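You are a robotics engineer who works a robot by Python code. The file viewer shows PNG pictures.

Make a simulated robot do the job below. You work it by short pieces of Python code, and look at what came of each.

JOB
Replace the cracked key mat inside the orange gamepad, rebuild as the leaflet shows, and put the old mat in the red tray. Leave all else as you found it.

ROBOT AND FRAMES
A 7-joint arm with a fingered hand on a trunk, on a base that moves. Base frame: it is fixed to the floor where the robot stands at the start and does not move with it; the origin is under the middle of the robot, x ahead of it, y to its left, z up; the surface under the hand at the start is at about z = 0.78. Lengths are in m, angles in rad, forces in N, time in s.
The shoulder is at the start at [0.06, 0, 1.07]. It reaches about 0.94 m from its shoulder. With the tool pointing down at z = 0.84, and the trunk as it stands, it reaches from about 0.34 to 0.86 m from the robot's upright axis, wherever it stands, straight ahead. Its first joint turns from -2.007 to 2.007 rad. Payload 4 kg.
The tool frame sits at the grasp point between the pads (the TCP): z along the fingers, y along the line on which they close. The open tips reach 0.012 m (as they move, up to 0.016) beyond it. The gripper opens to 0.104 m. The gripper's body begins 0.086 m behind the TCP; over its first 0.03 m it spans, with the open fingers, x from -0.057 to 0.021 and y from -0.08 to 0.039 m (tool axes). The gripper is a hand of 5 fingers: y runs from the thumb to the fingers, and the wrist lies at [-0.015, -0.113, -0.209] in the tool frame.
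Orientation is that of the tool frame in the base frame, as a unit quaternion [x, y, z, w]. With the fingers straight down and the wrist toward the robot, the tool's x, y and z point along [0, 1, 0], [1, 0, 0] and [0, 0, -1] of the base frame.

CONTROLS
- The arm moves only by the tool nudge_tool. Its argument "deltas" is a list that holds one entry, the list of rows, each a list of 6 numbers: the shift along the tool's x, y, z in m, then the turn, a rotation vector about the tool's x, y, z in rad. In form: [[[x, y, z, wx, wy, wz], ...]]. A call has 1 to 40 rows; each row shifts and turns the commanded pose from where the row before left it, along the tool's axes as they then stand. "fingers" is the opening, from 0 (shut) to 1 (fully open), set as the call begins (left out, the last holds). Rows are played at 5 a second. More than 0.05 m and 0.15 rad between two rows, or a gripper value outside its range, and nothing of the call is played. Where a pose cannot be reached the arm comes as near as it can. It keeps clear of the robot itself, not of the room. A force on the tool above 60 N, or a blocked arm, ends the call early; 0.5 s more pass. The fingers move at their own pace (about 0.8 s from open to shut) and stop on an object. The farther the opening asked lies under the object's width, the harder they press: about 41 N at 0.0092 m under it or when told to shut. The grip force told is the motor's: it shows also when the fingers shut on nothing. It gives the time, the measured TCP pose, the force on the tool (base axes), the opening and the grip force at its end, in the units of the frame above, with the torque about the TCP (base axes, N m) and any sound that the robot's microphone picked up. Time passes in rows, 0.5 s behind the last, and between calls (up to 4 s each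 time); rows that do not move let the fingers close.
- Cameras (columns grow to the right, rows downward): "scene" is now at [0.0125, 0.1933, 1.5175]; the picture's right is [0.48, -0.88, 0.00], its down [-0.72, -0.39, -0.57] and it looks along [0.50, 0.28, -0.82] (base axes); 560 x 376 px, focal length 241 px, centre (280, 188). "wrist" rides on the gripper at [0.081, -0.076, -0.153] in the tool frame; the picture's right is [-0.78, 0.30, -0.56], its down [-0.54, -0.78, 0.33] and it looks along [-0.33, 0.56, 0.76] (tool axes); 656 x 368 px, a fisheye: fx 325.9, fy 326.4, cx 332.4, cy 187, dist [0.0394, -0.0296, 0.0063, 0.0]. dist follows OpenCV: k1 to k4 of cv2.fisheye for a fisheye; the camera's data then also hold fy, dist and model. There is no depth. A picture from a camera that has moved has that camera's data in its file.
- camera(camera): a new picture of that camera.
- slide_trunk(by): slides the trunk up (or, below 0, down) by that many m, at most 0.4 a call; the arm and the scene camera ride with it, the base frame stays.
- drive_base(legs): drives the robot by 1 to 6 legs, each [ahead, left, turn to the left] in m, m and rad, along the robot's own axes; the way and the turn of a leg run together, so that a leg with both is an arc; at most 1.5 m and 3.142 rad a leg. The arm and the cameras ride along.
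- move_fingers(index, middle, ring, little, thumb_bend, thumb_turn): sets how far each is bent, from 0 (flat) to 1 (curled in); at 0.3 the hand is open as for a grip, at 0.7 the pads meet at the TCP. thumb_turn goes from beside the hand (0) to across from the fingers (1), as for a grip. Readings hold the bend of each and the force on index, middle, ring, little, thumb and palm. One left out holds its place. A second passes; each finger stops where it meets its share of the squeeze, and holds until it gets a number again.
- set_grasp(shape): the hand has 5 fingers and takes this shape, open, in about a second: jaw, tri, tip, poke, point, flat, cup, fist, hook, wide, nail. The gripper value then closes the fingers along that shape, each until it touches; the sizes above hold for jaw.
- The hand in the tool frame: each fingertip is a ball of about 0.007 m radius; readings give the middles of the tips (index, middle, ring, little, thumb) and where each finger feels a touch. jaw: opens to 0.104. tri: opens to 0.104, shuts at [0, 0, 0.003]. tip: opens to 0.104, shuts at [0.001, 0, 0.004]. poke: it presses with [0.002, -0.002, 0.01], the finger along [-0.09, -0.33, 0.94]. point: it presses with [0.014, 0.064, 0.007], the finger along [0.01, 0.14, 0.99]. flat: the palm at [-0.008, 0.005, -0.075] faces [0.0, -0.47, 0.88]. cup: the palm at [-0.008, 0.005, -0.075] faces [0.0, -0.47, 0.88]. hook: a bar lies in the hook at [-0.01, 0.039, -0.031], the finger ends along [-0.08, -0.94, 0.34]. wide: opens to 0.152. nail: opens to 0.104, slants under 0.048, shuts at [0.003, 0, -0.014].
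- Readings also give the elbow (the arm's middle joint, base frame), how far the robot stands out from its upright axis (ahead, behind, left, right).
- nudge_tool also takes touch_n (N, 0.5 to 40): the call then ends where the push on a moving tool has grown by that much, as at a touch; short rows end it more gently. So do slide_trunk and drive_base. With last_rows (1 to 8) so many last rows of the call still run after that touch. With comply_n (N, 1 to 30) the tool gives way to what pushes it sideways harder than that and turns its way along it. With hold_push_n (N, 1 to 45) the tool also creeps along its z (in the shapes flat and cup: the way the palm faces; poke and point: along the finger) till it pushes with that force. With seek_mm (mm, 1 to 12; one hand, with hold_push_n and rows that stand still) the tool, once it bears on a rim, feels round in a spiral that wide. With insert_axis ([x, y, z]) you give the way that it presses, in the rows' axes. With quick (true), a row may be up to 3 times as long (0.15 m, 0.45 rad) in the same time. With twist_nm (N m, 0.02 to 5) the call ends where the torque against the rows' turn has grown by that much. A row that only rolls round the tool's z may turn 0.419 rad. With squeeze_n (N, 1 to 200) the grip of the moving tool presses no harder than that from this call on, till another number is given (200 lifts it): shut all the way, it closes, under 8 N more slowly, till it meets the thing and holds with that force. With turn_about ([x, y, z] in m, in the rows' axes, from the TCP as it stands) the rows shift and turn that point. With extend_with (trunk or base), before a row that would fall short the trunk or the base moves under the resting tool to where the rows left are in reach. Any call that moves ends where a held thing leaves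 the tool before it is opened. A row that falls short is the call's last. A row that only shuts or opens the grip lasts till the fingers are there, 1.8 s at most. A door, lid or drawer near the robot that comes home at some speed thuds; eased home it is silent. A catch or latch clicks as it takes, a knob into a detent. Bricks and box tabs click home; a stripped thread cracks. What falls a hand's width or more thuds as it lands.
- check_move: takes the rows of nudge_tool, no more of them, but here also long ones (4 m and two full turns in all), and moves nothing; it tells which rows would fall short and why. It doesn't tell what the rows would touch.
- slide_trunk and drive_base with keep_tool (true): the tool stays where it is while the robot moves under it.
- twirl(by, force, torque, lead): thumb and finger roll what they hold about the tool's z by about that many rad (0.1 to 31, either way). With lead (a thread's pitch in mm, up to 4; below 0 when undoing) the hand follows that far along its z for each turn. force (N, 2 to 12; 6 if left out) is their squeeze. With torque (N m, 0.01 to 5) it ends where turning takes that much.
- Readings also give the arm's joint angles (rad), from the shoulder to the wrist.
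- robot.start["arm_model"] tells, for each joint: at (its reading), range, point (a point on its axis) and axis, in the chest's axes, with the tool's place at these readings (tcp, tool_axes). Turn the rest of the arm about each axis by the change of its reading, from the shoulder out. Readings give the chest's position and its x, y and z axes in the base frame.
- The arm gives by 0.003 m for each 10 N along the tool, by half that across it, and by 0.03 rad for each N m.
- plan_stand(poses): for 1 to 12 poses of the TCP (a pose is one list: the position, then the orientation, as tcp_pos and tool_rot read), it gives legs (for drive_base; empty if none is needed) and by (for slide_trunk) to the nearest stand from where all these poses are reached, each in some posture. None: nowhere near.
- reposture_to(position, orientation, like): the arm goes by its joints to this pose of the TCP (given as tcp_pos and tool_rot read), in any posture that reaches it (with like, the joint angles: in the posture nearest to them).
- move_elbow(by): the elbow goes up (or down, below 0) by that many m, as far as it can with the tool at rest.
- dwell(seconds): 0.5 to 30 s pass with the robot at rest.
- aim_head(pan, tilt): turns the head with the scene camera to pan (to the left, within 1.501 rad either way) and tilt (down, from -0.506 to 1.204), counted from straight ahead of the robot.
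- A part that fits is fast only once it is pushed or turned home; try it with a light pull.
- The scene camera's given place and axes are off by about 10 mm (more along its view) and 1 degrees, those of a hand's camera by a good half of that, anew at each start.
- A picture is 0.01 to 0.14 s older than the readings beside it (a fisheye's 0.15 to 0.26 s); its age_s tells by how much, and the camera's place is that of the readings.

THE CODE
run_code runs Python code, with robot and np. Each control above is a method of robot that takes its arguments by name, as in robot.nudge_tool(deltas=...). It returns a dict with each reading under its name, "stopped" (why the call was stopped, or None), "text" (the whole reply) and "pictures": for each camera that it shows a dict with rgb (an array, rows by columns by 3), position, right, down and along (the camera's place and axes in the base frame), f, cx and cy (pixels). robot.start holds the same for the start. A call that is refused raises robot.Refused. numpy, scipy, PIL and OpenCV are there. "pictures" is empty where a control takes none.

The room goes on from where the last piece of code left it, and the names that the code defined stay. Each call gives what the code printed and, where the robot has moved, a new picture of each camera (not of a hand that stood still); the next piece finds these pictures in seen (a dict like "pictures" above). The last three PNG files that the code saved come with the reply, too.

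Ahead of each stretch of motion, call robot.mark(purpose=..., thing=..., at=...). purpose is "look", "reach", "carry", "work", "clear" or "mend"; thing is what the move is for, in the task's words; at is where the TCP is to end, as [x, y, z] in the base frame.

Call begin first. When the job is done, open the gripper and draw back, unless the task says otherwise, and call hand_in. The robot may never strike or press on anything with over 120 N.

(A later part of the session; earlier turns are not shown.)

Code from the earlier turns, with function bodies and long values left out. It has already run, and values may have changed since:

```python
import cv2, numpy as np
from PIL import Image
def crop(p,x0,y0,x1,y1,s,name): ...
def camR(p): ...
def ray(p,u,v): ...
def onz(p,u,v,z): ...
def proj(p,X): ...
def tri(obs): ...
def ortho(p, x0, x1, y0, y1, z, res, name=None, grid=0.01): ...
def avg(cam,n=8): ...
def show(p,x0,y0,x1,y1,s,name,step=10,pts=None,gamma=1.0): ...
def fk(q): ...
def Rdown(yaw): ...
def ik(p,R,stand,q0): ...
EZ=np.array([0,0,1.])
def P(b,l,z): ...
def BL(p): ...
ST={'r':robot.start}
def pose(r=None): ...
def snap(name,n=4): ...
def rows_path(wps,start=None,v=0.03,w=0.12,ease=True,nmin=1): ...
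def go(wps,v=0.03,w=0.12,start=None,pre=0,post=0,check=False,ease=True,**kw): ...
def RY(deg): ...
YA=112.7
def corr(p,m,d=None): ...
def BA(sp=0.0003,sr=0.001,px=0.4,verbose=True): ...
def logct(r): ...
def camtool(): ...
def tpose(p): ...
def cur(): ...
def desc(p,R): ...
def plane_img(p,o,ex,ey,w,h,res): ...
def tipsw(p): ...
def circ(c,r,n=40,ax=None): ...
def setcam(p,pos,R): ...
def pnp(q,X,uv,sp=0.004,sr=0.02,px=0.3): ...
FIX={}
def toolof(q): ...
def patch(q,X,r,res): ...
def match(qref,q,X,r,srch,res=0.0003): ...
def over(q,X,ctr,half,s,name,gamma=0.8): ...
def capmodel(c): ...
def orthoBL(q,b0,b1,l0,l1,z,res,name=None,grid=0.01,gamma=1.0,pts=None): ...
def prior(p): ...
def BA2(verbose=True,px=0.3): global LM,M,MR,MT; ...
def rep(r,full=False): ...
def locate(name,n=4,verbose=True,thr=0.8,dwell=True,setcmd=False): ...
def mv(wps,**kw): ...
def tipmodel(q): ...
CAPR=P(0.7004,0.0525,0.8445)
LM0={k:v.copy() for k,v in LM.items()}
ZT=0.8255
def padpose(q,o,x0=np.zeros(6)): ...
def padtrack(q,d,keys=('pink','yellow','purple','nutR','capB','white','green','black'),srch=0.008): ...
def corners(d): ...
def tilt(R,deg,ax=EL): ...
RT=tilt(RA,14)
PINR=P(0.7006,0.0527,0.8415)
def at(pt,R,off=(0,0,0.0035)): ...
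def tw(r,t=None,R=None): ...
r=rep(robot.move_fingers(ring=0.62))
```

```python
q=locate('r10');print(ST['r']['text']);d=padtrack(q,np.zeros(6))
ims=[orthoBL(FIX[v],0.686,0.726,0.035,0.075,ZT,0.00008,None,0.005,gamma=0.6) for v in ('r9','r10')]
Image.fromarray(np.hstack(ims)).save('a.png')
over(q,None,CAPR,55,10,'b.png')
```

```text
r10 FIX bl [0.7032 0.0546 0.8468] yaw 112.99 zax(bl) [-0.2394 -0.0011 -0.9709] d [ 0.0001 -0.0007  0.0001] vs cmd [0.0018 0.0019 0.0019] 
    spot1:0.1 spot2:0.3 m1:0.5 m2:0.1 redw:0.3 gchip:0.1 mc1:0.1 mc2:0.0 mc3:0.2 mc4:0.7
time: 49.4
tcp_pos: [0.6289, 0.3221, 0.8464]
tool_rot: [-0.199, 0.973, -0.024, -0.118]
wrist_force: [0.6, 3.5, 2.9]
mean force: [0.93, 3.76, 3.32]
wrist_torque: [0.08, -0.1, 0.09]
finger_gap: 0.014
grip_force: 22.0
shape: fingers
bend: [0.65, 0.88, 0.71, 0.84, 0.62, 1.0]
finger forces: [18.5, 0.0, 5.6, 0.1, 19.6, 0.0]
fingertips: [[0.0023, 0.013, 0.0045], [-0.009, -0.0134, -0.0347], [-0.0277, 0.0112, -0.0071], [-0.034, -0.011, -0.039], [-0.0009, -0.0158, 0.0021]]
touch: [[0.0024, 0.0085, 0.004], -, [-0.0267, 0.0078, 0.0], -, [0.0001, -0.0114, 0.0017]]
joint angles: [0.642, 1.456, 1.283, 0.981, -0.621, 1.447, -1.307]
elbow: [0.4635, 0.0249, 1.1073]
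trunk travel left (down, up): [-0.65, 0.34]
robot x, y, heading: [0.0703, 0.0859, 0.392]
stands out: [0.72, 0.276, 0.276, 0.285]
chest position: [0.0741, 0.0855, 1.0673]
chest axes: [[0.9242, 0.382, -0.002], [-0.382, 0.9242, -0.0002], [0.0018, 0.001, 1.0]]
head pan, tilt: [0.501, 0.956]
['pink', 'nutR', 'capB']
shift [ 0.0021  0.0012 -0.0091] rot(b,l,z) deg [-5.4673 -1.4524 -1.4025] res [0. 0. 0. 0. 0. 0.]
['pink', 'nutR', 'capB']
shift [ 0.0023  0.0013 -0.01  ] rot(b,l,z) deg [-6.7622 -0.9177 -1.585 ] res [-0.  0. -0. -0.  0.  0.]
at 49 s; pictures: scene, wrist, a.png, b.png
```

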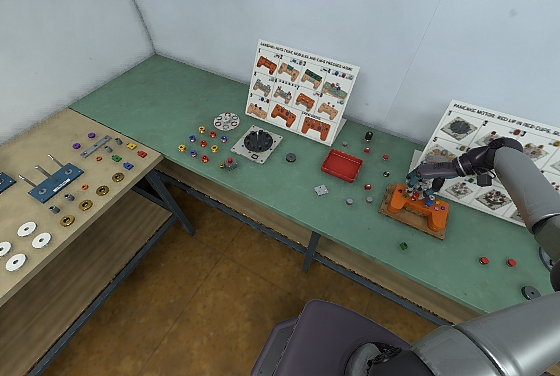

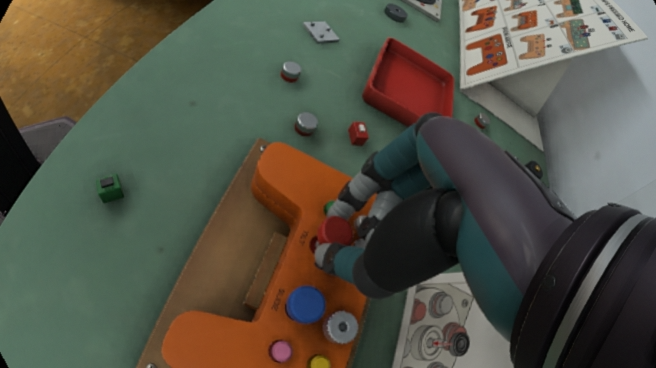

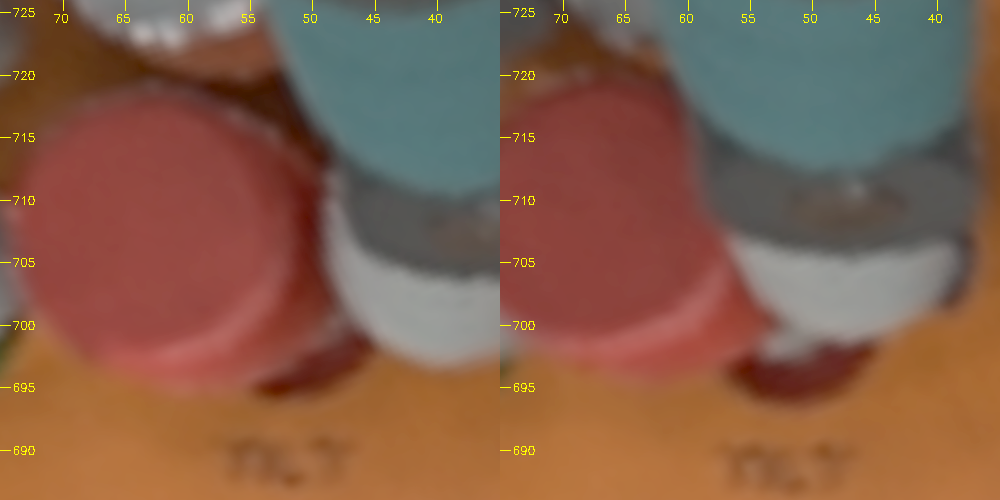

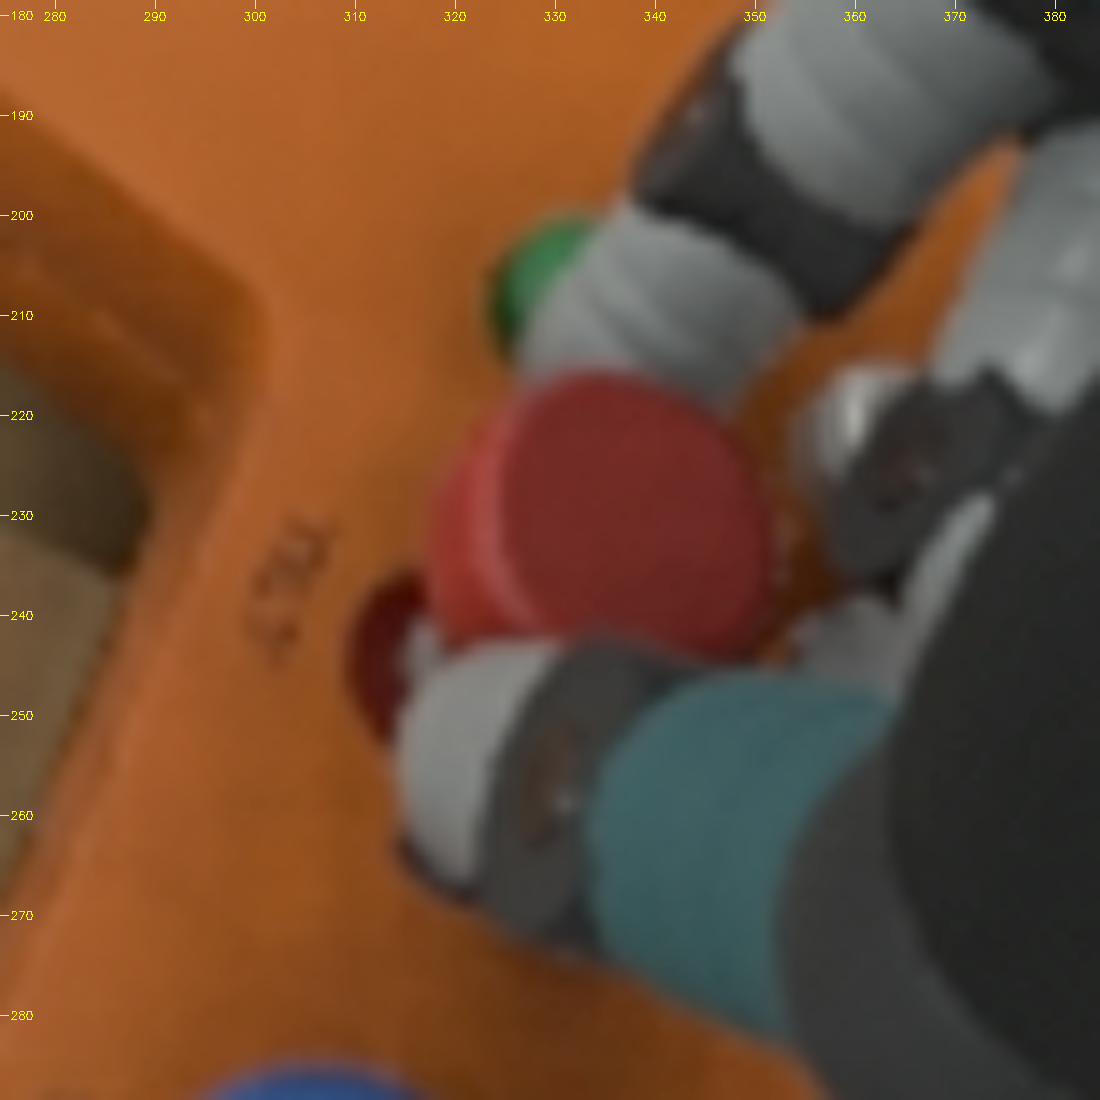

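```python
def fz(r):
    import re
    m=re.search(r'mean force: \[(.*?)\]',r['text']);return BL([float(x) for x in m.group(1).split(',')]) if m else BL(r['wrist_force'])
for dz in (0.003,0.006):
    r=mv([at(PINR+dz*EZ,RT)],v=0.0015,ease=False,post=3,touch_n=12);print(fz(r),r['finger forces'],r['fingertips'][2])
q=locate('r11');d=padtrack(q,np.zeros(6))
ims=[orthoBL(FIX[v],0.676,0.736,0.025,0.085,ZT,0.00012,None,0.005,gamma=0.6) for v in ('r10','r11')]
Image.fromarray(np.hstack(ims)).save('a.png')
```

```text
t 50.6 bl [0.7033 0.0533 0.8482] yaw 113.0 zax [-0.2428 -0.0005] F [1.  3.3 1.7] T [ 0.03 -0.06  0.07] gap 0.014 grip 20.8 ff [18.9, 19.4] tips [0.0023, 0.013, 0.0045] [-0.0009, -0.0158, 0.0021] stop None
    mean force: [0.24, 3.74, 0.73]
    touch: [[0.0021, 0.0108, 0.0036], -, [-0.0301, 0.0078, 0.0012], -, [0.0008, -0.0116, 0.0018]]
[1.6647 3.3577 0.73  ] [18.9, 0.0, 3.9, 0.0, 19.4, 0.0] [-0.0275, 0.0107, -0.0056]
t 52.1 bl [0.7032 0.0529 0.851 ] yaw 113.0 zax [-0.2438 -0.0044] F [0.5 0.1 0.3] T [-0.01 -0.04  0.  ] gap 0.014 grip 19.0 ff [19.1, 19.0] tips [0.0017, 0.0133, 0.0044] [-0.0009, -0.0158, 0.0021] stop None
    mean force: [-0.06, -0.29, 0.16]
    touch: [[0.0024, 0.0098, 0.0042], -, -, -, [0.0, -0.0112, 0.0021]]
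[-0.1673 -0.2444  0.16  ] [19.1, 0.1, 0.1, 0.1, 19.0, 0.1] [-0.0272, 0.0145, -0.0019]
r11 FIX bl [0.7025 0.0525 0.8508] yaw 112.85 zax(bl) [-0.2439 -0.0036 -0.9698] d [-0.0003 -0.0001 -0.0004] vs cmd [ 0.001  -0.0002 -0.0001] 
    spot1:0.1 spot2:0.2 m1:0.1 m2:0.1 redw:0.2 gchip:0.1 mc1:0.3 mc2:0.1 mc3:0.4 mc4:0.2
['pink', 'nutR', 'capB']
shift [ 0.0018  0.001  -0.0067] rot(b,l,z) deg [-3.8783 -1.338  -1.2856] res [0. 0. 0. 0. 0. 0.]
['pink', 'nutR', 'capB']
shift [ 0.002   0.0012 -0.0078] rot(b,l,z) deg [-4.9304 -1.4138 -1.5406] res [0. 0. 0. 0. 0. 0.]
at 53 s; pictures: scene, wrist, a.png
```

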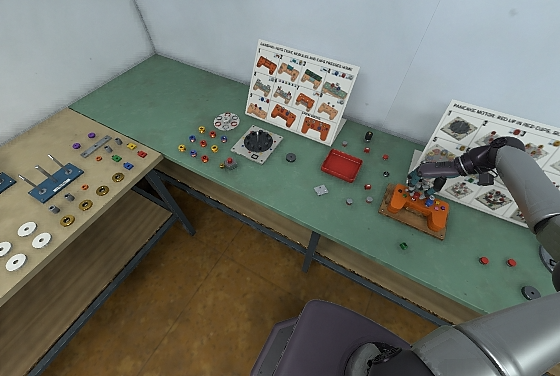

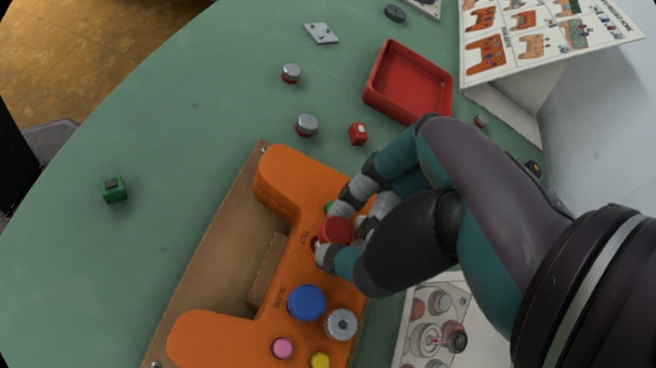

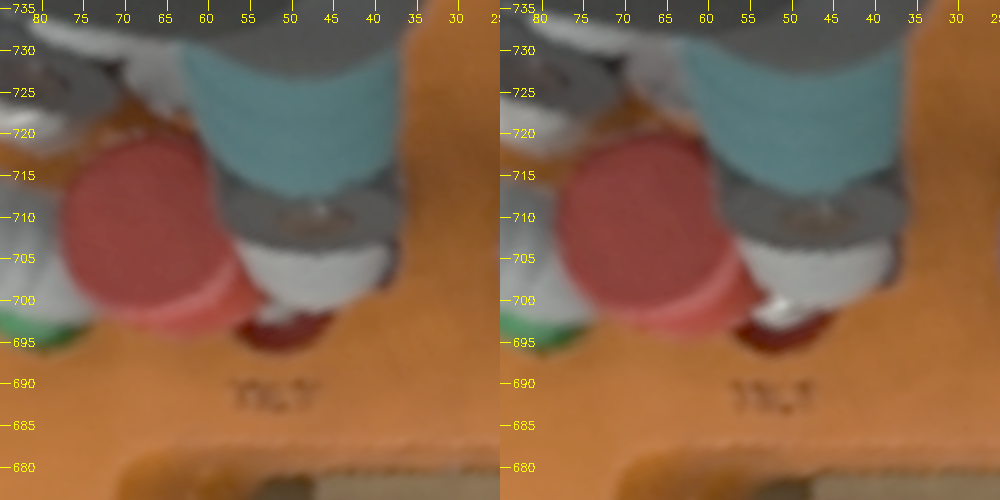

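```python
PKR=P(0.58,0.085,0.78)
robot.mark(purpose='carry',thing='red cap',at=(PKR+0.014*EZ).tolist())
r=mv([at(PINR+0.014*EZ,RT)],v=0.004,touch_n=2.5)
if not r['stopped']:
    r=mv([at(PINR+0.028*EZ,RT),at(P(0.62,0.08,0.862),RT),at(PKR+0.035*EZ,RT),at(PKR+0.019*EZ,RT)],v=[0.012,0.025,0.025,0.008])
    q=locate('r12');show(q,200,100,480,368,4,'a.png')
```

```text
t 53.5 bl [0.7032 0.0519 0.8582] yaw 113.0 zax [-0.2438 -0.0044] F [ 0.2 -1.  -0.1] T [0.02 0.01 0.02] gap 0.014 grip 18.8 ff [19.1, 19.1] tips [0.0017, 0.0133, 0.0044] [-0.0009, -0.0158, 0.0021] stop None
    touch: [[0.0012, 0.0101, 0.004], -, -, -, [0.0005, -0.0109, 0.0022]]
t 56.1 bl [0.5821 0.0848 0.803 ] yaw 112.8 zax [-0.2414 -0.0023] F [-1.3  0.6  2.1] T [ 0.02 -0.13 -0.01] gap 0.014 grip 18.7 ff [18.4, 18.6] tips [0.0017, 0.0133, 0.0044] [0.0009, -0.0161, 0.0022] stop None
    touch: [[0.002, 0.0108, 0.0041], -, -, -, [0.0013, -0.0114, 0.0021]]
r12 FIX bl [0.5824 0.0841 0.8029] yaw 112.82 zax(bl) [-0.2408 -0.002  -0.9706] d [ 0.0005 -0.0008  0.0001] vs cmd [ 0.0015 -0.0009  0.0005] 
    spot1:0.2 m2:0.1 gchip:0.2 mc1:0.3 mc2:0.2 mc3:0.2 mc4:0.1
at 57 s; pictures: scene, wrist, a.png
```

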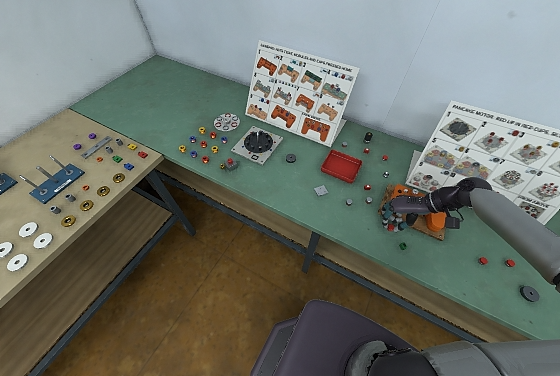

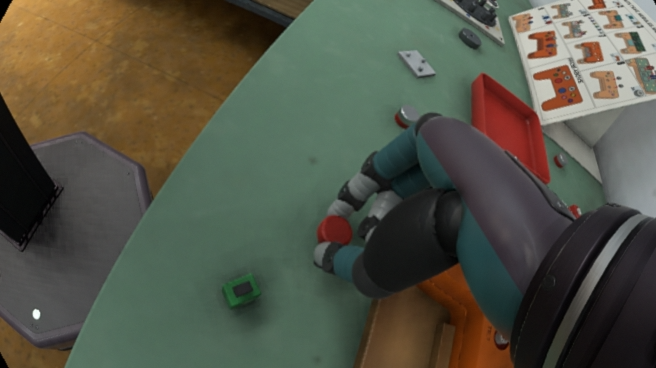

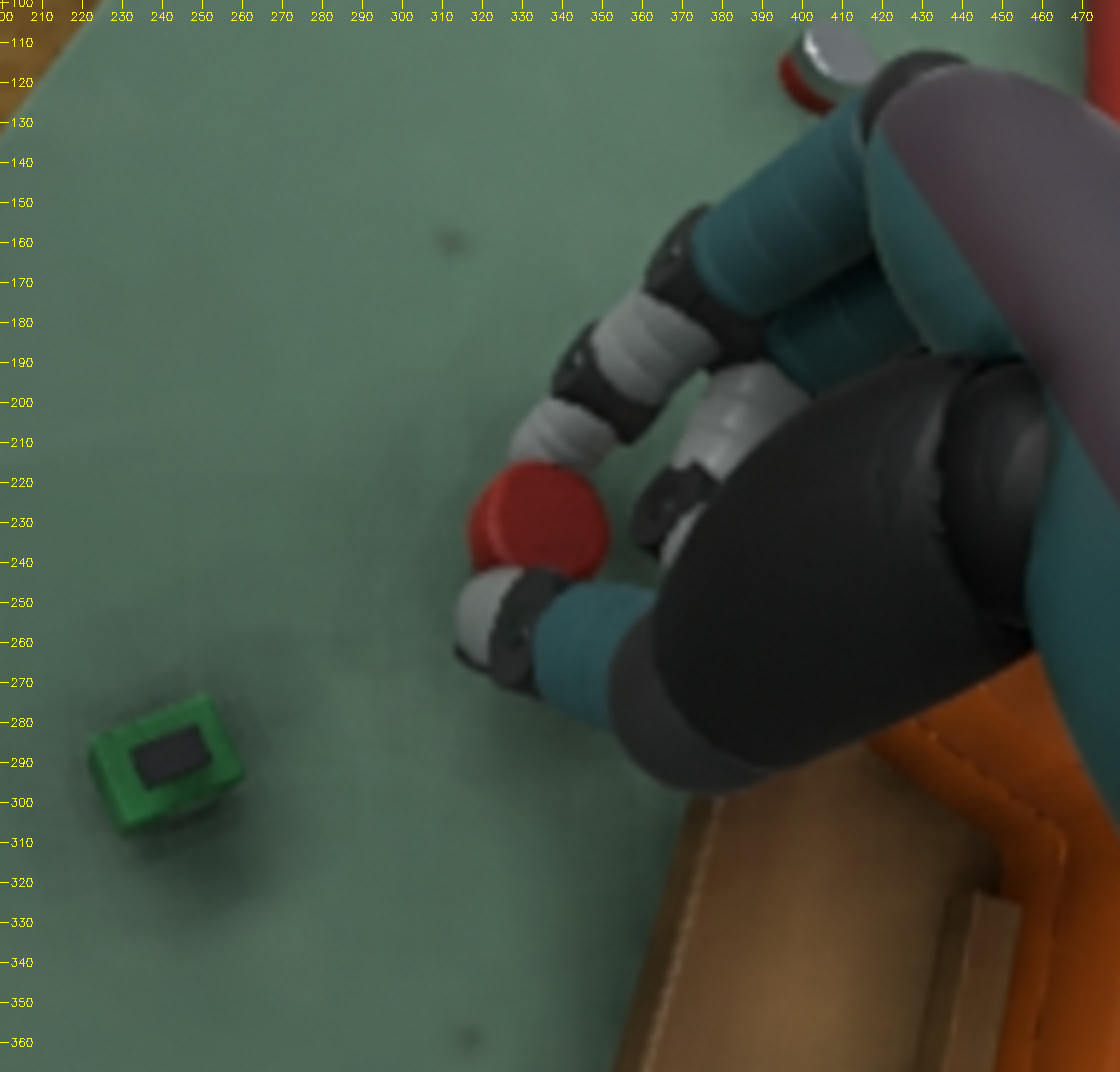

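```python
print(ST['r']['text']);tw(ST['r'],*ST['fix'])
S4=avg('scene',4);show(S4,370,170,470,260,10,'b.png',10)
```

```text
time: 56.7
tcp_pos: [0.5042, 0.303, 0.8026]
tool_rot: [-0.196, 0.973, -0.025, -0.119]
wrist_force: [-1.0, -0.1, 3.0]
mean force: [-0.16, 0.1, 1.6]
wrist_torque: [0.12, -0.16, 0.04]
finger_gap: 0.0139
grip_force: 19.4
shape: fingers
bend: [0.65, 0.88, 0.65, 0.81, 0.62, 1.0]
finger forces: [18.8, 0.0, 0.0, 0.0, 18.9, 0.0]
fingertips: [[0.0015, 0.0126, 0.004], [-0.009, -0.0134, -0.0347], [-0.0267, 0.0157, -0.0016], [-0.0334, -0.0093, -0.0316], [0.0009, -0.0161, 0.0022]]
touch: [[0.0021, 0.0098, 0.0045], -, -, -, [0.0012, -0.0109, 0.0017]]
joint angles: [0.888, 1.435, 1.23, 1.56, -0.693, 1.121, -1.166]
elbow: [0.4332, -0.0559, 1.1165]
trunk travel left (down, up): [-0.65, 0.34]
robot x, y, heading: [0.0702, 0.0859, 0.392]
stands out: [0.603, 0.276, 0.276, 0.35]
chest position: [0.0741, 0.0848, 1.0713]
chest axes: [[0.9242, 0.382, -0.0015], [-0.382, 0.9242, 0.0002], [0.0014, 0.0004, 1.0]]
head pan, tilt: [0.501, 0.956]
bend [0.65, 0.88, 0.65, 0.81, 0.62, 1.0] ff [18.8, 0.0, 0.0, 0.0, 18.9, 0.0] F [-1.0, -0.1, 3.0]
[[0.5799 0.0967 0.7994]
 [0.5995 0.0708 0.8344]
 [0.6087 0.0999 0.798 ]
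 [0.6224 0.0749 0.8255]
 [0.581  0.068  0.801 ]]
at 57 s; pictures: b.png
```

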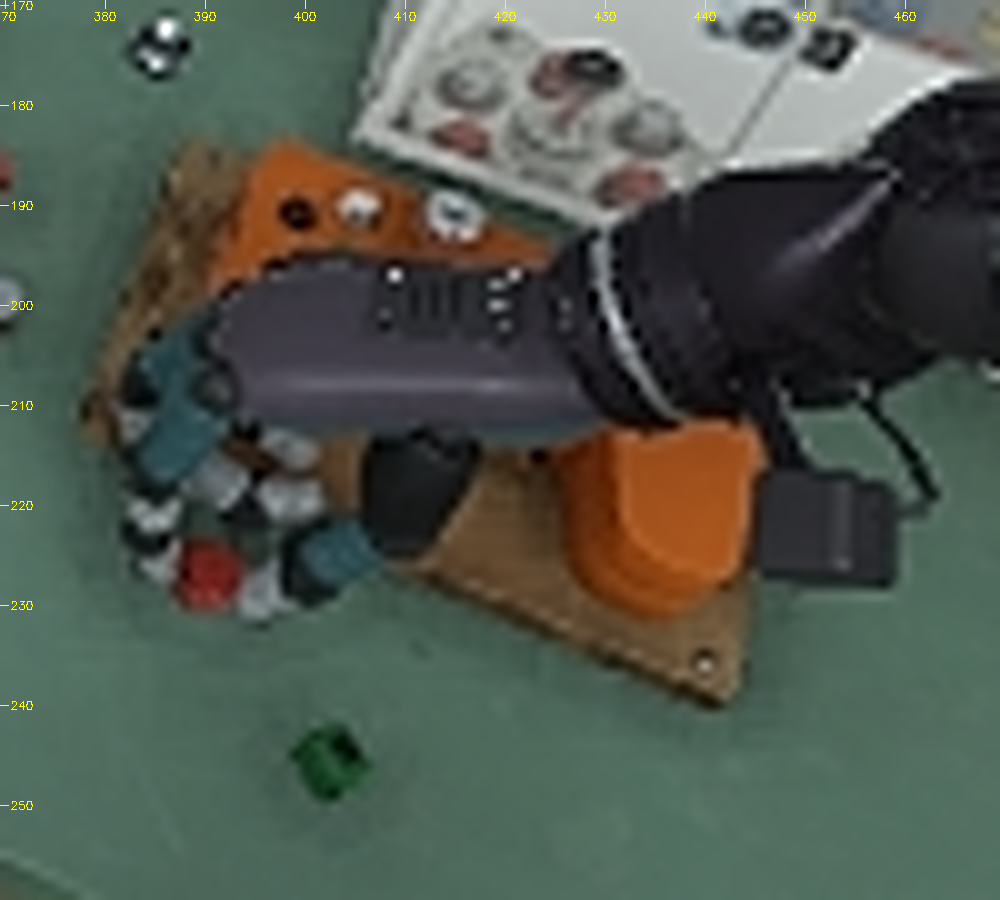

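```python
PKR=P(0.565,0.088,0.78)
r=mv([at(PKR+0.018*EZ,RT)],v=0.008,post=2)
r=mv([at(PKR+0.006*EZ,RT)],v=0.0015,ease=False,touch_n=2)
q=locate('r13');tw(ST['r'],*ST['fix']);print(fz(ST['r']))
over(q,None,PKR+0.012*EZ,55,10,'b.png')
```

```text
t 57.5 bl [0.5679 0.0865 0.8029] yaw 112.8 zax [-0.2433 -0.0019] F [-0.8 -0.4 -1.1] T [ 0.02 -0.03 -0.04] gap 0.0139 grip 19.3 ff [18.9, 18.8] tips [0.0015, 0.0126, 0.004] [0.0, -0.0148, 0.002] stop None
    mean force: [-0.49, -0.16, 0.03]
    touch: [[0.0018, 0.0102, 0.0047], -, -, -, [-0.0005, -0.0114, 0.0012]]
t 59.4 bl [0.5651 0.0872 0.7946] yaw 112.9 zax [-0.2451 -0.0018] F [ 0.6 -0.6  0.8] T [-0.01 -0.02  0.04] gap 0.0139 grip 19.2 ff [19.1, 19.0] tips [0.0015, 0.0126, 0.004] [0.0, -0.0148, 0.002] stop stopped in row 7: the force on the tool changed by as much as was asked; the commanded pose now lies on the row's line, as far along as the tool got
    touch: [[0.002, 0.01, 0.0043], -, -, -, [-0.0003, -0.0112, 0.0018]]
    stopped in row 7: the force on the tool changed by as much as was asked; the commanded pose now lies on the row's line, as far along as the tool got
r13 FIX bl [0.567  0.0865 0.7947] yaw 112.80 zax(bl) [-0.245  -0.0015 -0.9695] d [ 0.0014 -0.001  -0.0003] vs cmd [ 0.0011 -0.0015  0.0053] 
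    spot1:0.1 mc1:0.4 mc2:0.2 mc3:0.1 mc4:0.6
bend [0.65, 0.88, 0.65, 0.81, 0.62, 1.0] ff [19.3, 0.1, 0.1, 0.0, 19.0, 0.1] F [0.4, 0.7, 1.2]
[[0.5645 0.0991 0.7911]
 [0.5842 0.0732 0.8261]
 [0.5932 0.1023 0.7897]
 [0.6071 0.0773 0.8171]
 [0.5665 0.0717 0.7927]]
[-0.3024  0.495   1.26  ]
at 60 s; pictures: scene, wrist, b.png
```

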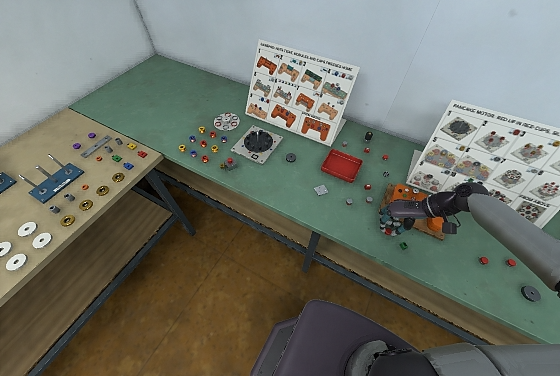

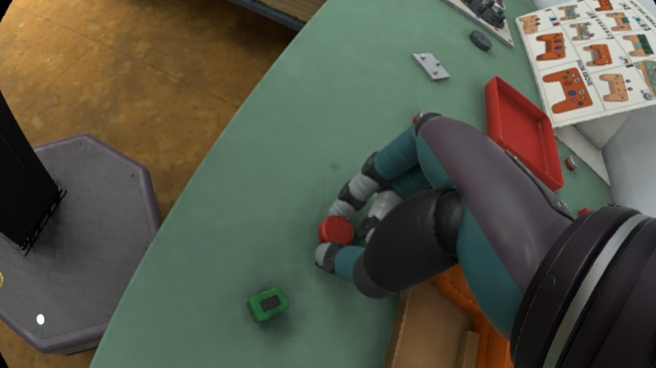

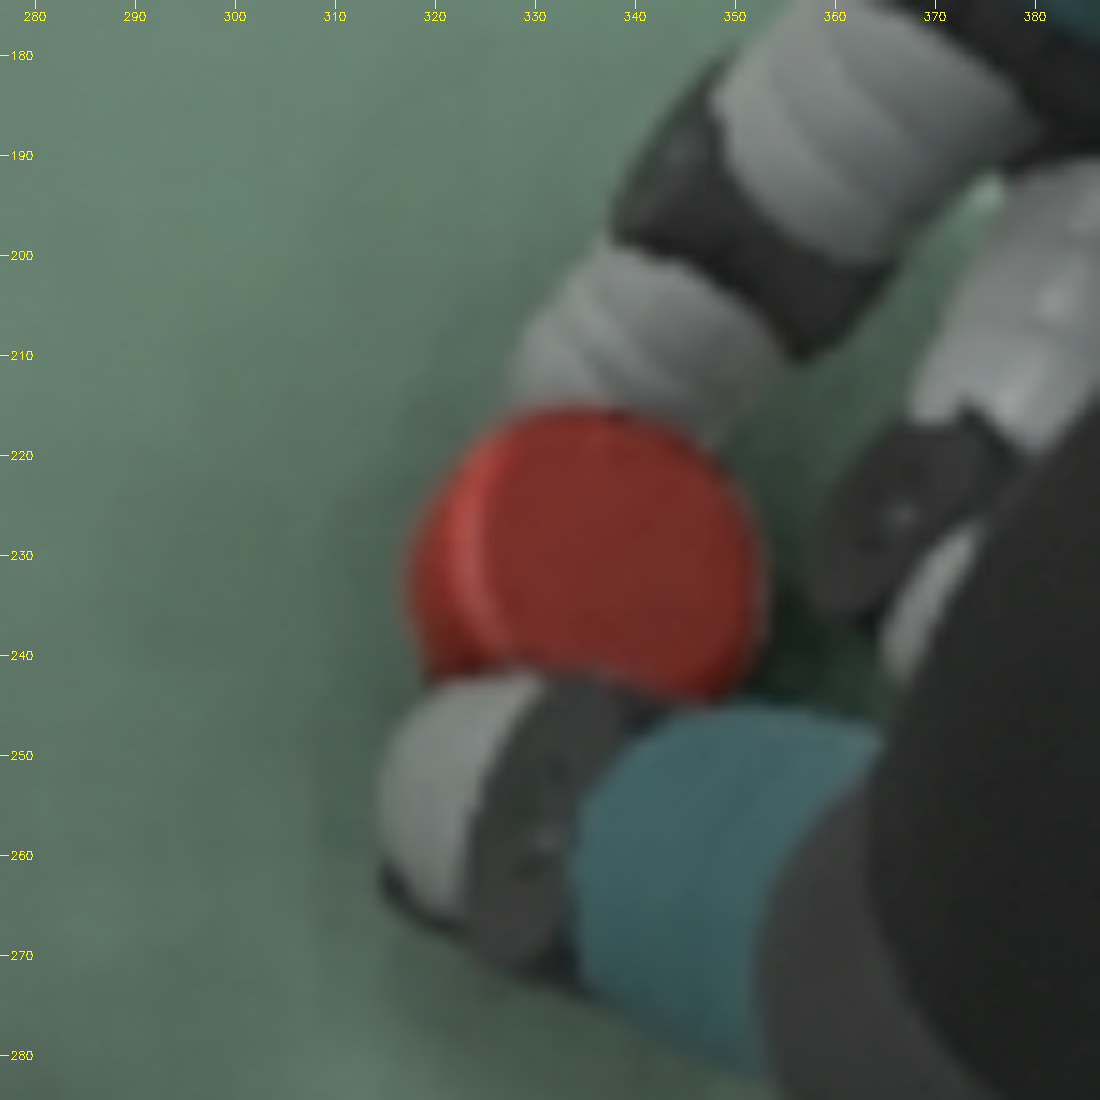

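```python
ST['cmd']=ST['fix']
robot.mark(purpose='clear',thing='red cap',at=(PKR+0.06*EZ).tolist())
r=rep(robot.move_fingers(index=0.58,thumb_bend=0.585,ring=0.69,middle=0.95,little=0.95));tw(r);print(r['fingertips'])
```

```text
t 61.3 bl [0.5665 0.0871 0.7943] yaw 112.9 zax [-0.2432 -0.0022] F [-0.1  0.3  0.3] T [ 0.01 -0.02 -0.04] gap 0.0272 grip 0.1 ff [0.0, 0.0] tips [0.0001, 0.0215, 0.005] [-0.002, -0.0195, 0.0021] stop None
    mean force: [0.04, 0.18, 1.52]
    touch: [-, -, [-0.0304, 0.0079, 0.0073], -, -]
bend [0.58, 0.95, 0.69, 0.9, 0.59, 1.0] ff [0.0, 0.0, 0.6, 0.0, 0.0, 0.0] F [-0.2, 0.2, 0.3]
[[0.5656 0.108  0.7898]
 [0.588  0.0744 0.8401]
 [0.5913 0.0969 0.7886]
 [0.6094 0.069  0.8351]
 [0.5684 0.067  0.7922]]
[[0.0001, 0.0215, 0.005], [-0.0092, -0.0122, -0.0492], [-0.0251, 0.0103, -0.0001], [-0.0312, -0.0177, -0.0496], [-0.002, -0.0195, 0.0021]]
at 61 s; pictures: scene, wrist
```

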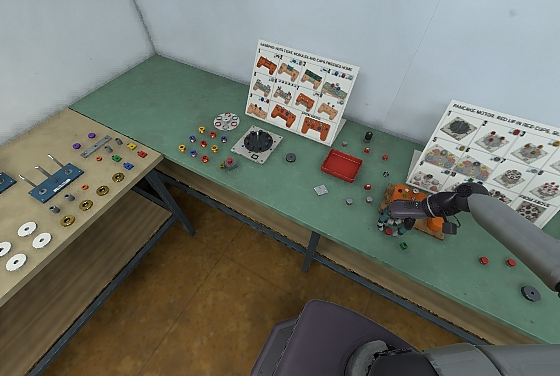

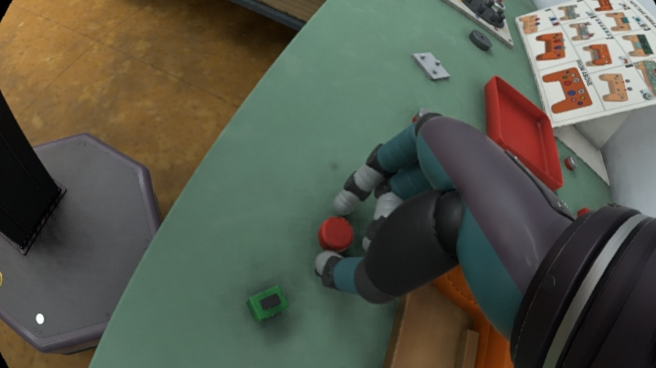

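```python
RB_=RY(YA-22);RB_=tilt(RB_,10,RB_[:,1])
PINB=P(0.7018,0.0088,0.8402)
robot.mark(purpose='reach',thing='blue cap',at=at(PINB,RB_)[0].tolist())
p0,R0=ST['cmd']
r=mv([(p0+0.025*EZ,R0),at(P(0.60,0.07,0.858),tilt(RY(YA-6),12,RY(YA-6)[:,1])),at(PINB+P(-0.02,0.01,0.028),RB_),at(PINB+0.016*EZ,RB_)],v=[0.012,0.025,0.025,0.01])
q=locate('b1');tw(ST['r'],*ST['fix']);d=padtrack(q,np.zeros(6))
over(q,[circ(LM0['capB'],0.01),circ(LM0['nutR'],0.01),circ(LM0['capR']-0.02*EZ,0.0075)]+tipmodel(q),PINB+P(0,0.02,0),75,8,'b.png')
```

```text
t 64.7 bl [0.7017 0.0097 0.8608] yaw 90.8 zax [-0.163   0.0647] F [ 0.4 -0.6 -0.4] T [0. 0. 0.] gap 0.0328 grip 0.0 ff [0.1, 0.1] tips [0.0058, 0.0241, 0.0043] [-0.0018, -0.0228, 0.0038] stop None
b1 FIX bl [0.7007 0.0094 0.8607] yaw 90.73 zax(bl) [-0.1626  0.0633 -0.9847] d [-0.0005  0.0004 -0.0004] vs cmd [-0.0016  0.0008  0.001 ] 
    s1:0.2 s2:0.2 spot1:0.2 spot2:0.1 m1:0.6 m2:0.4 redw:0.1 gchip:0.1 mc3:0.0
bend [0.57, 0.95, 0.69, 0.95, 0.59, 1.0] ff [0.0, 0.0, 0.0, 0.0, 0.0, 0.0] F [0.2, -0.6, -0.1]
[[ 0.7037  0.0342  0.8574]
 [ 0.7126 -0.0084  0.9075]
 [ 0.7297  0.0074  0.8558]
 [ 0.7366 -0.0185  0.9125]
 [ 0.6932 -0.0122  0.8566]]
['pink', 'purple', 'capB', 'white', 'green', 'black']
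shift [-0.0014 -0.0009  0.0029] rot(b,l,z) deg [-1.4863 -0.4094 -0.3566] res [ 0.8 -0.  -0.5 -0.  -0.3  0.   0.9  0.7 -0.6 -0.5 -0.4 -0.2]
['pink', 'purple', 'capB', 'white', 'green', 'black']
shift [-0.0015 -0.0009  0.003 ] rot(b,l,z) deg [-1.5291 -0.5725 -0.336 ] res [ 0.7  0.  -0.4 -0.1 -0.2 -0.   0.9  0.7 -0.6 -0.4 -0.4 -0.2]
at 65 s; pictures: scene, wrist, b.png
```

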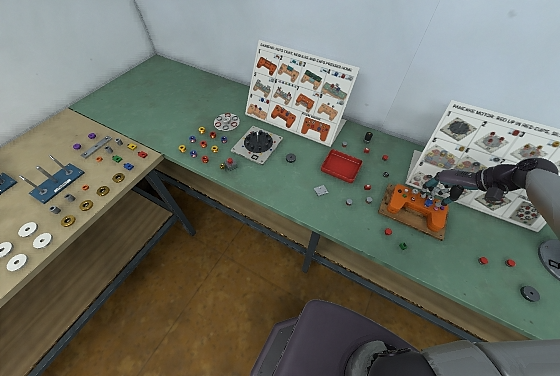

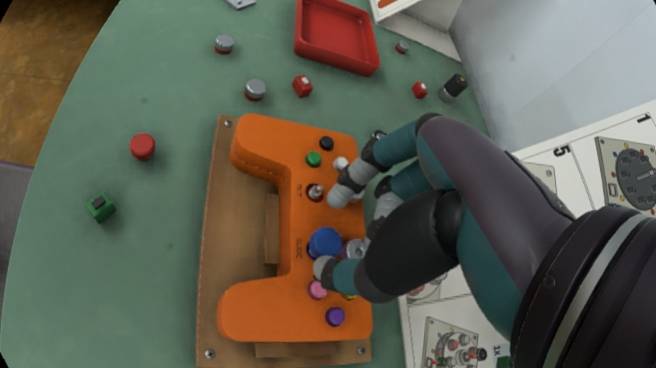

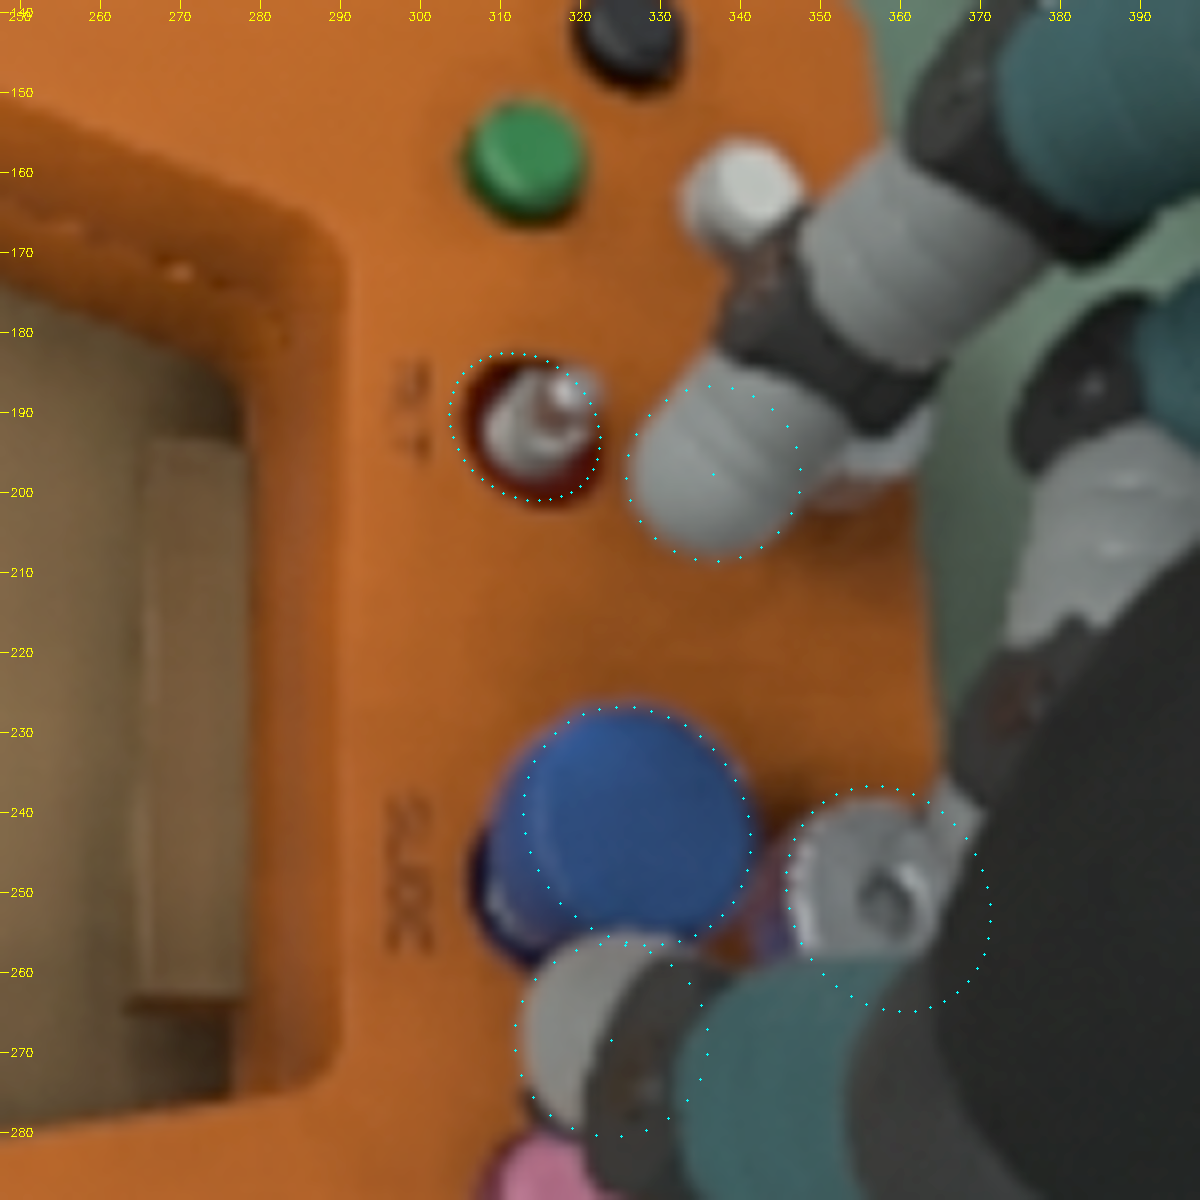

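```python
ST['cmd']=ST['fix']
OFFB=(0.002,0.0,0.0038)
r=mv([at(PINB+0.009*EZ,RB_,OFFB),at(PINB+0.002*EZ,RB_,OFFB)],v=[0.004,0.002],touch_n=10)
q=locate('b2');tw(ST['r'],*ST['fix']);print(fz(ST['r']))
over(q,[circ(LM0['capB'],0.01),circ(LM0['nutR'],0.01)]+tipmodel(q),PINB,55,10,'b.png')
```

```text
t 67.6 bl [0.7067 0.0078 0.8518] yaw 91.0 zax [-0.1516  0.0661] F [-0.1  0.7  0.1] T [-0.   -0.01 -0.01] gap 0.0328 grip 0.1 ff [0.0, 0.0] tips [0.0058, 0.0241, 0.0043] [-0.0018, -0.0228, 0.0038] stop stopped in row 9: the force on the tool changed by as much as was asked; the commanded pose now lies on the row's line, as far along as the tool got
    stopped in row 9: the force on the tool changed by as much as was asked; the commanded pose now lies on the row's line, as far along as the tool got
b2 FIX bl [0.7059 0.0091 0.8524] yaw 90.86 zax(bl) [-0.1529  0.068  -0.9859] d [ 0.001  -0.0003 -0.0003] vs cmd [0.0017 0.0013 0.0068] 
    s1:0.1 s2:0.4 spot1:0.1 spot2:0.1 m1:0.2 m2:0.2 redw:0.0 gchip:0.3
bend [0.57, 0.95, 0.65, 0.95, 0.59, 1.0] ff [0.1, 0.1, 5.0, 0.0, 0.0, 0.0] F [-0.5, 5.3, -0.6]
[[ 0.7089  0.0339  0.8493]
 [ 0.7174 -0.009   0.8993]
 [ 0.7359  0.0104  0.8459]
 [ 0.7414 -0.019   0.9045]
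 [ 0.6985 -0.0125  0.8482]]
[1.1125 1.7784 0.44  ]
at 68 s; pictures: scene, wrist, b.png
```

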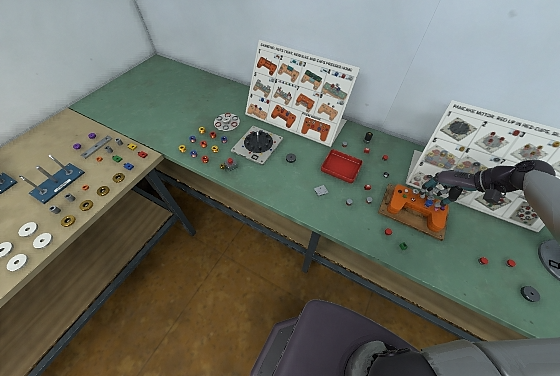

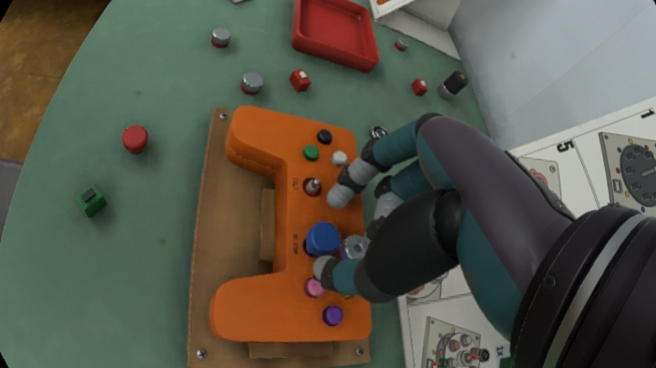

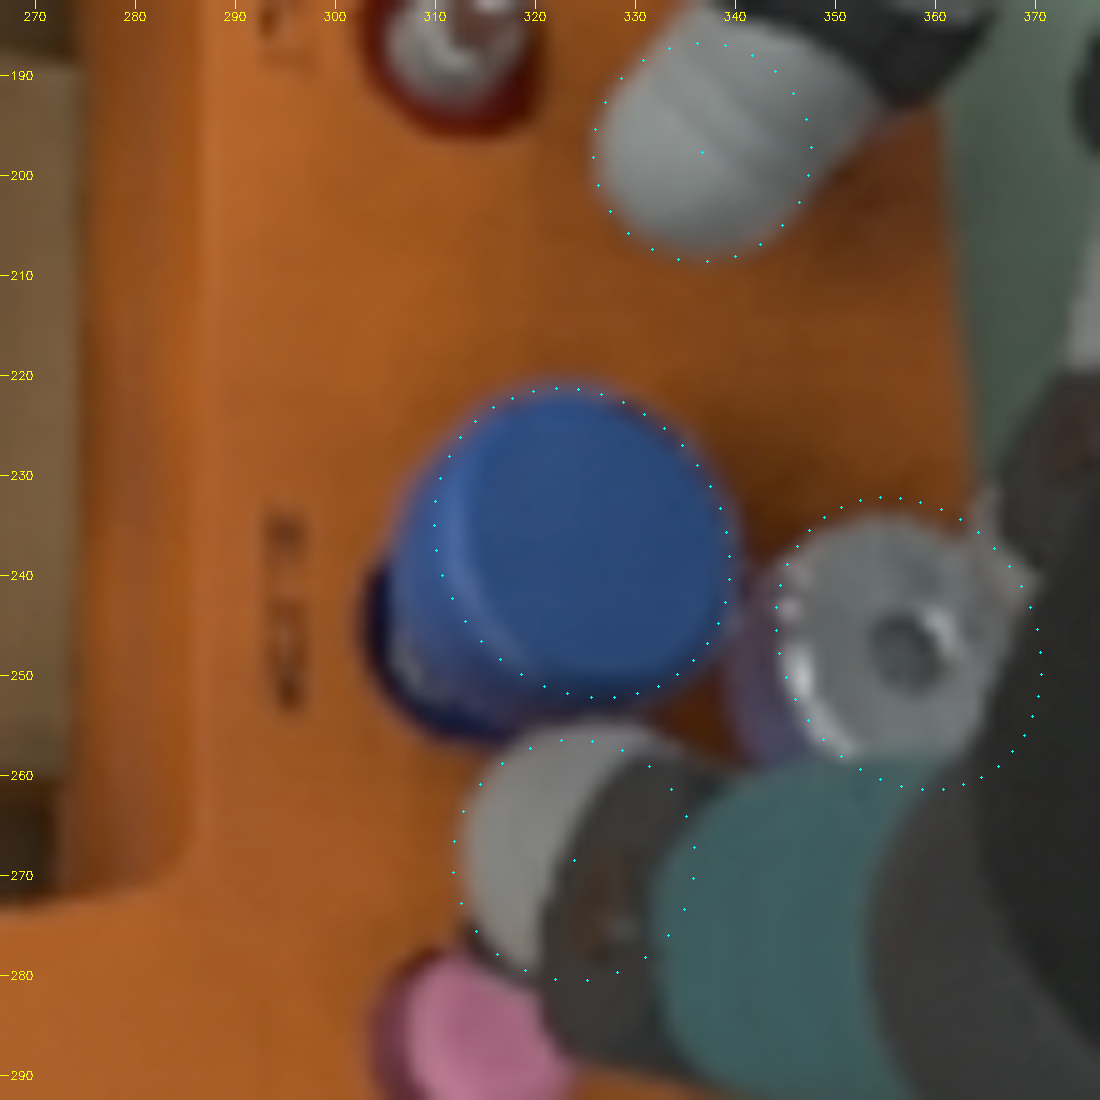

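```python
robot.mark(purpose='mend',thing='blue cap',at=at(PINB,RB_)[0].tolist())
ST['cmd']=ST['fix'];p0,R0=ST['cmd']
mv([(p0+0.004*EZ,R0)],v=0.004)
r=rep(robot.move_fingers(ring=0.79));tw(r)
RB_=RY(YA-19);RB_=tilt(RB_,9,RB_[:,1])
PINB=P(0.7015,0.0088,0.8404);OFFB=(0.0015,0,0.0038)
r=mv([at(PINB,RB_,OFFB)],v=0.003,touch_n=3)
q=locate('b3');tw(ST['r'],*ST['fix']);print(fz(ST['r']))
over(q,[circ(LM0['capB'],0.01),circ(LM0['nutR'],0.009)]+tipmodel(q),PINB,55,10,'b.png')
```

```text
t 68.9 bl [0.7063 0.0076 0.8545] yaw 90.9 zax [-0.1515  0.0663] F [-0.3 -0.4  0.5] T [ 0.08 -0.02  0.02] gap 0.0328 grip 0.0 ff [0.1, 0.0] tips [0.0058, 0.0241, 0.0043] [-0.0018, -0.0228, 0.0038] stop None
t 70.2 bl [0.7065 0.0065 0.8557] yaw 90.9 zax [-0.1515  0.0663] F [ 0.5 -1.  -0.2] T [ 0.    0.01 -0.02] gap 0.0328 grip 0.2 ff [0.0, 0.0] tips [0.0058, 0.0241, 0.0043] [-0.0018, -0.0228, 0.0038] stop None
    mean force: [0.1, -0.03, 0.08]
bend [0.57, 0.95, 0.78, 0.95, 0.59, 1.0] ff [0.0, 0.0, 0.1, 0.0, 0.0, 0.0] F [0.8, -0.7, -0.2]
[[ 0.7089  0.0339  0.8533]
 [ 0.7174 -0.009   0.9033]
 [ 0.7278 -0.0092  0.8665]
 [ 0.7414 -0.019   0.9085]
 [ 0.6985 -0.0125  0.8522]]
t 71.9 bl [0.7038 0.0069 0.8441] yaw 93.7 zax [-0.1574  0.0515] F [-1.1  0.2  1.4] T [-0.07 -0.04 -0.01] gap 0.0328 grip 0.3 ff [0.1, 1.2] tips [0.0058, 0.0241, 0.0043] [-0.0018, -0.0228, 0.0038] stop None
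    touch: [-, -, -, -, [-0.0078, -0.0252, 0.0114]]
b3 FIX bl [0.7027 0.0073 0.8431] yaw 93.69 zax(bl) [-0.1567  0.0515 -0.9863] d [-0.0003  0.0001  0.0001] vs cmd [-0.0007 -0.0008 -0.0008] 
    s1:0.1 spot1:0.2 spot2:0.2 m1:0.5 m2:0.1 redw:0.3 gchip:0.1
bend [0.57, 0.95, 0.79, 0.95, 0.55, 1.0] ff [0.0, 0.0, 0.0, 0.0, 0.1, 0.0] F [-0.5, 0.1, -0.2]
[[ 0.7045  0.0322  0.8397]
 [ 0.7151 -0.0097  0.8901]
 [ 0.7267 -0.0121  0.8565]
 [ 0.7395 -0.0185  0.8954]
 [ 0.6963 -0.0154  0.8409]]
[-0.1287 -0.1521  0.61  ]
at 72 s; pictures: scene, wrist, b.png
```

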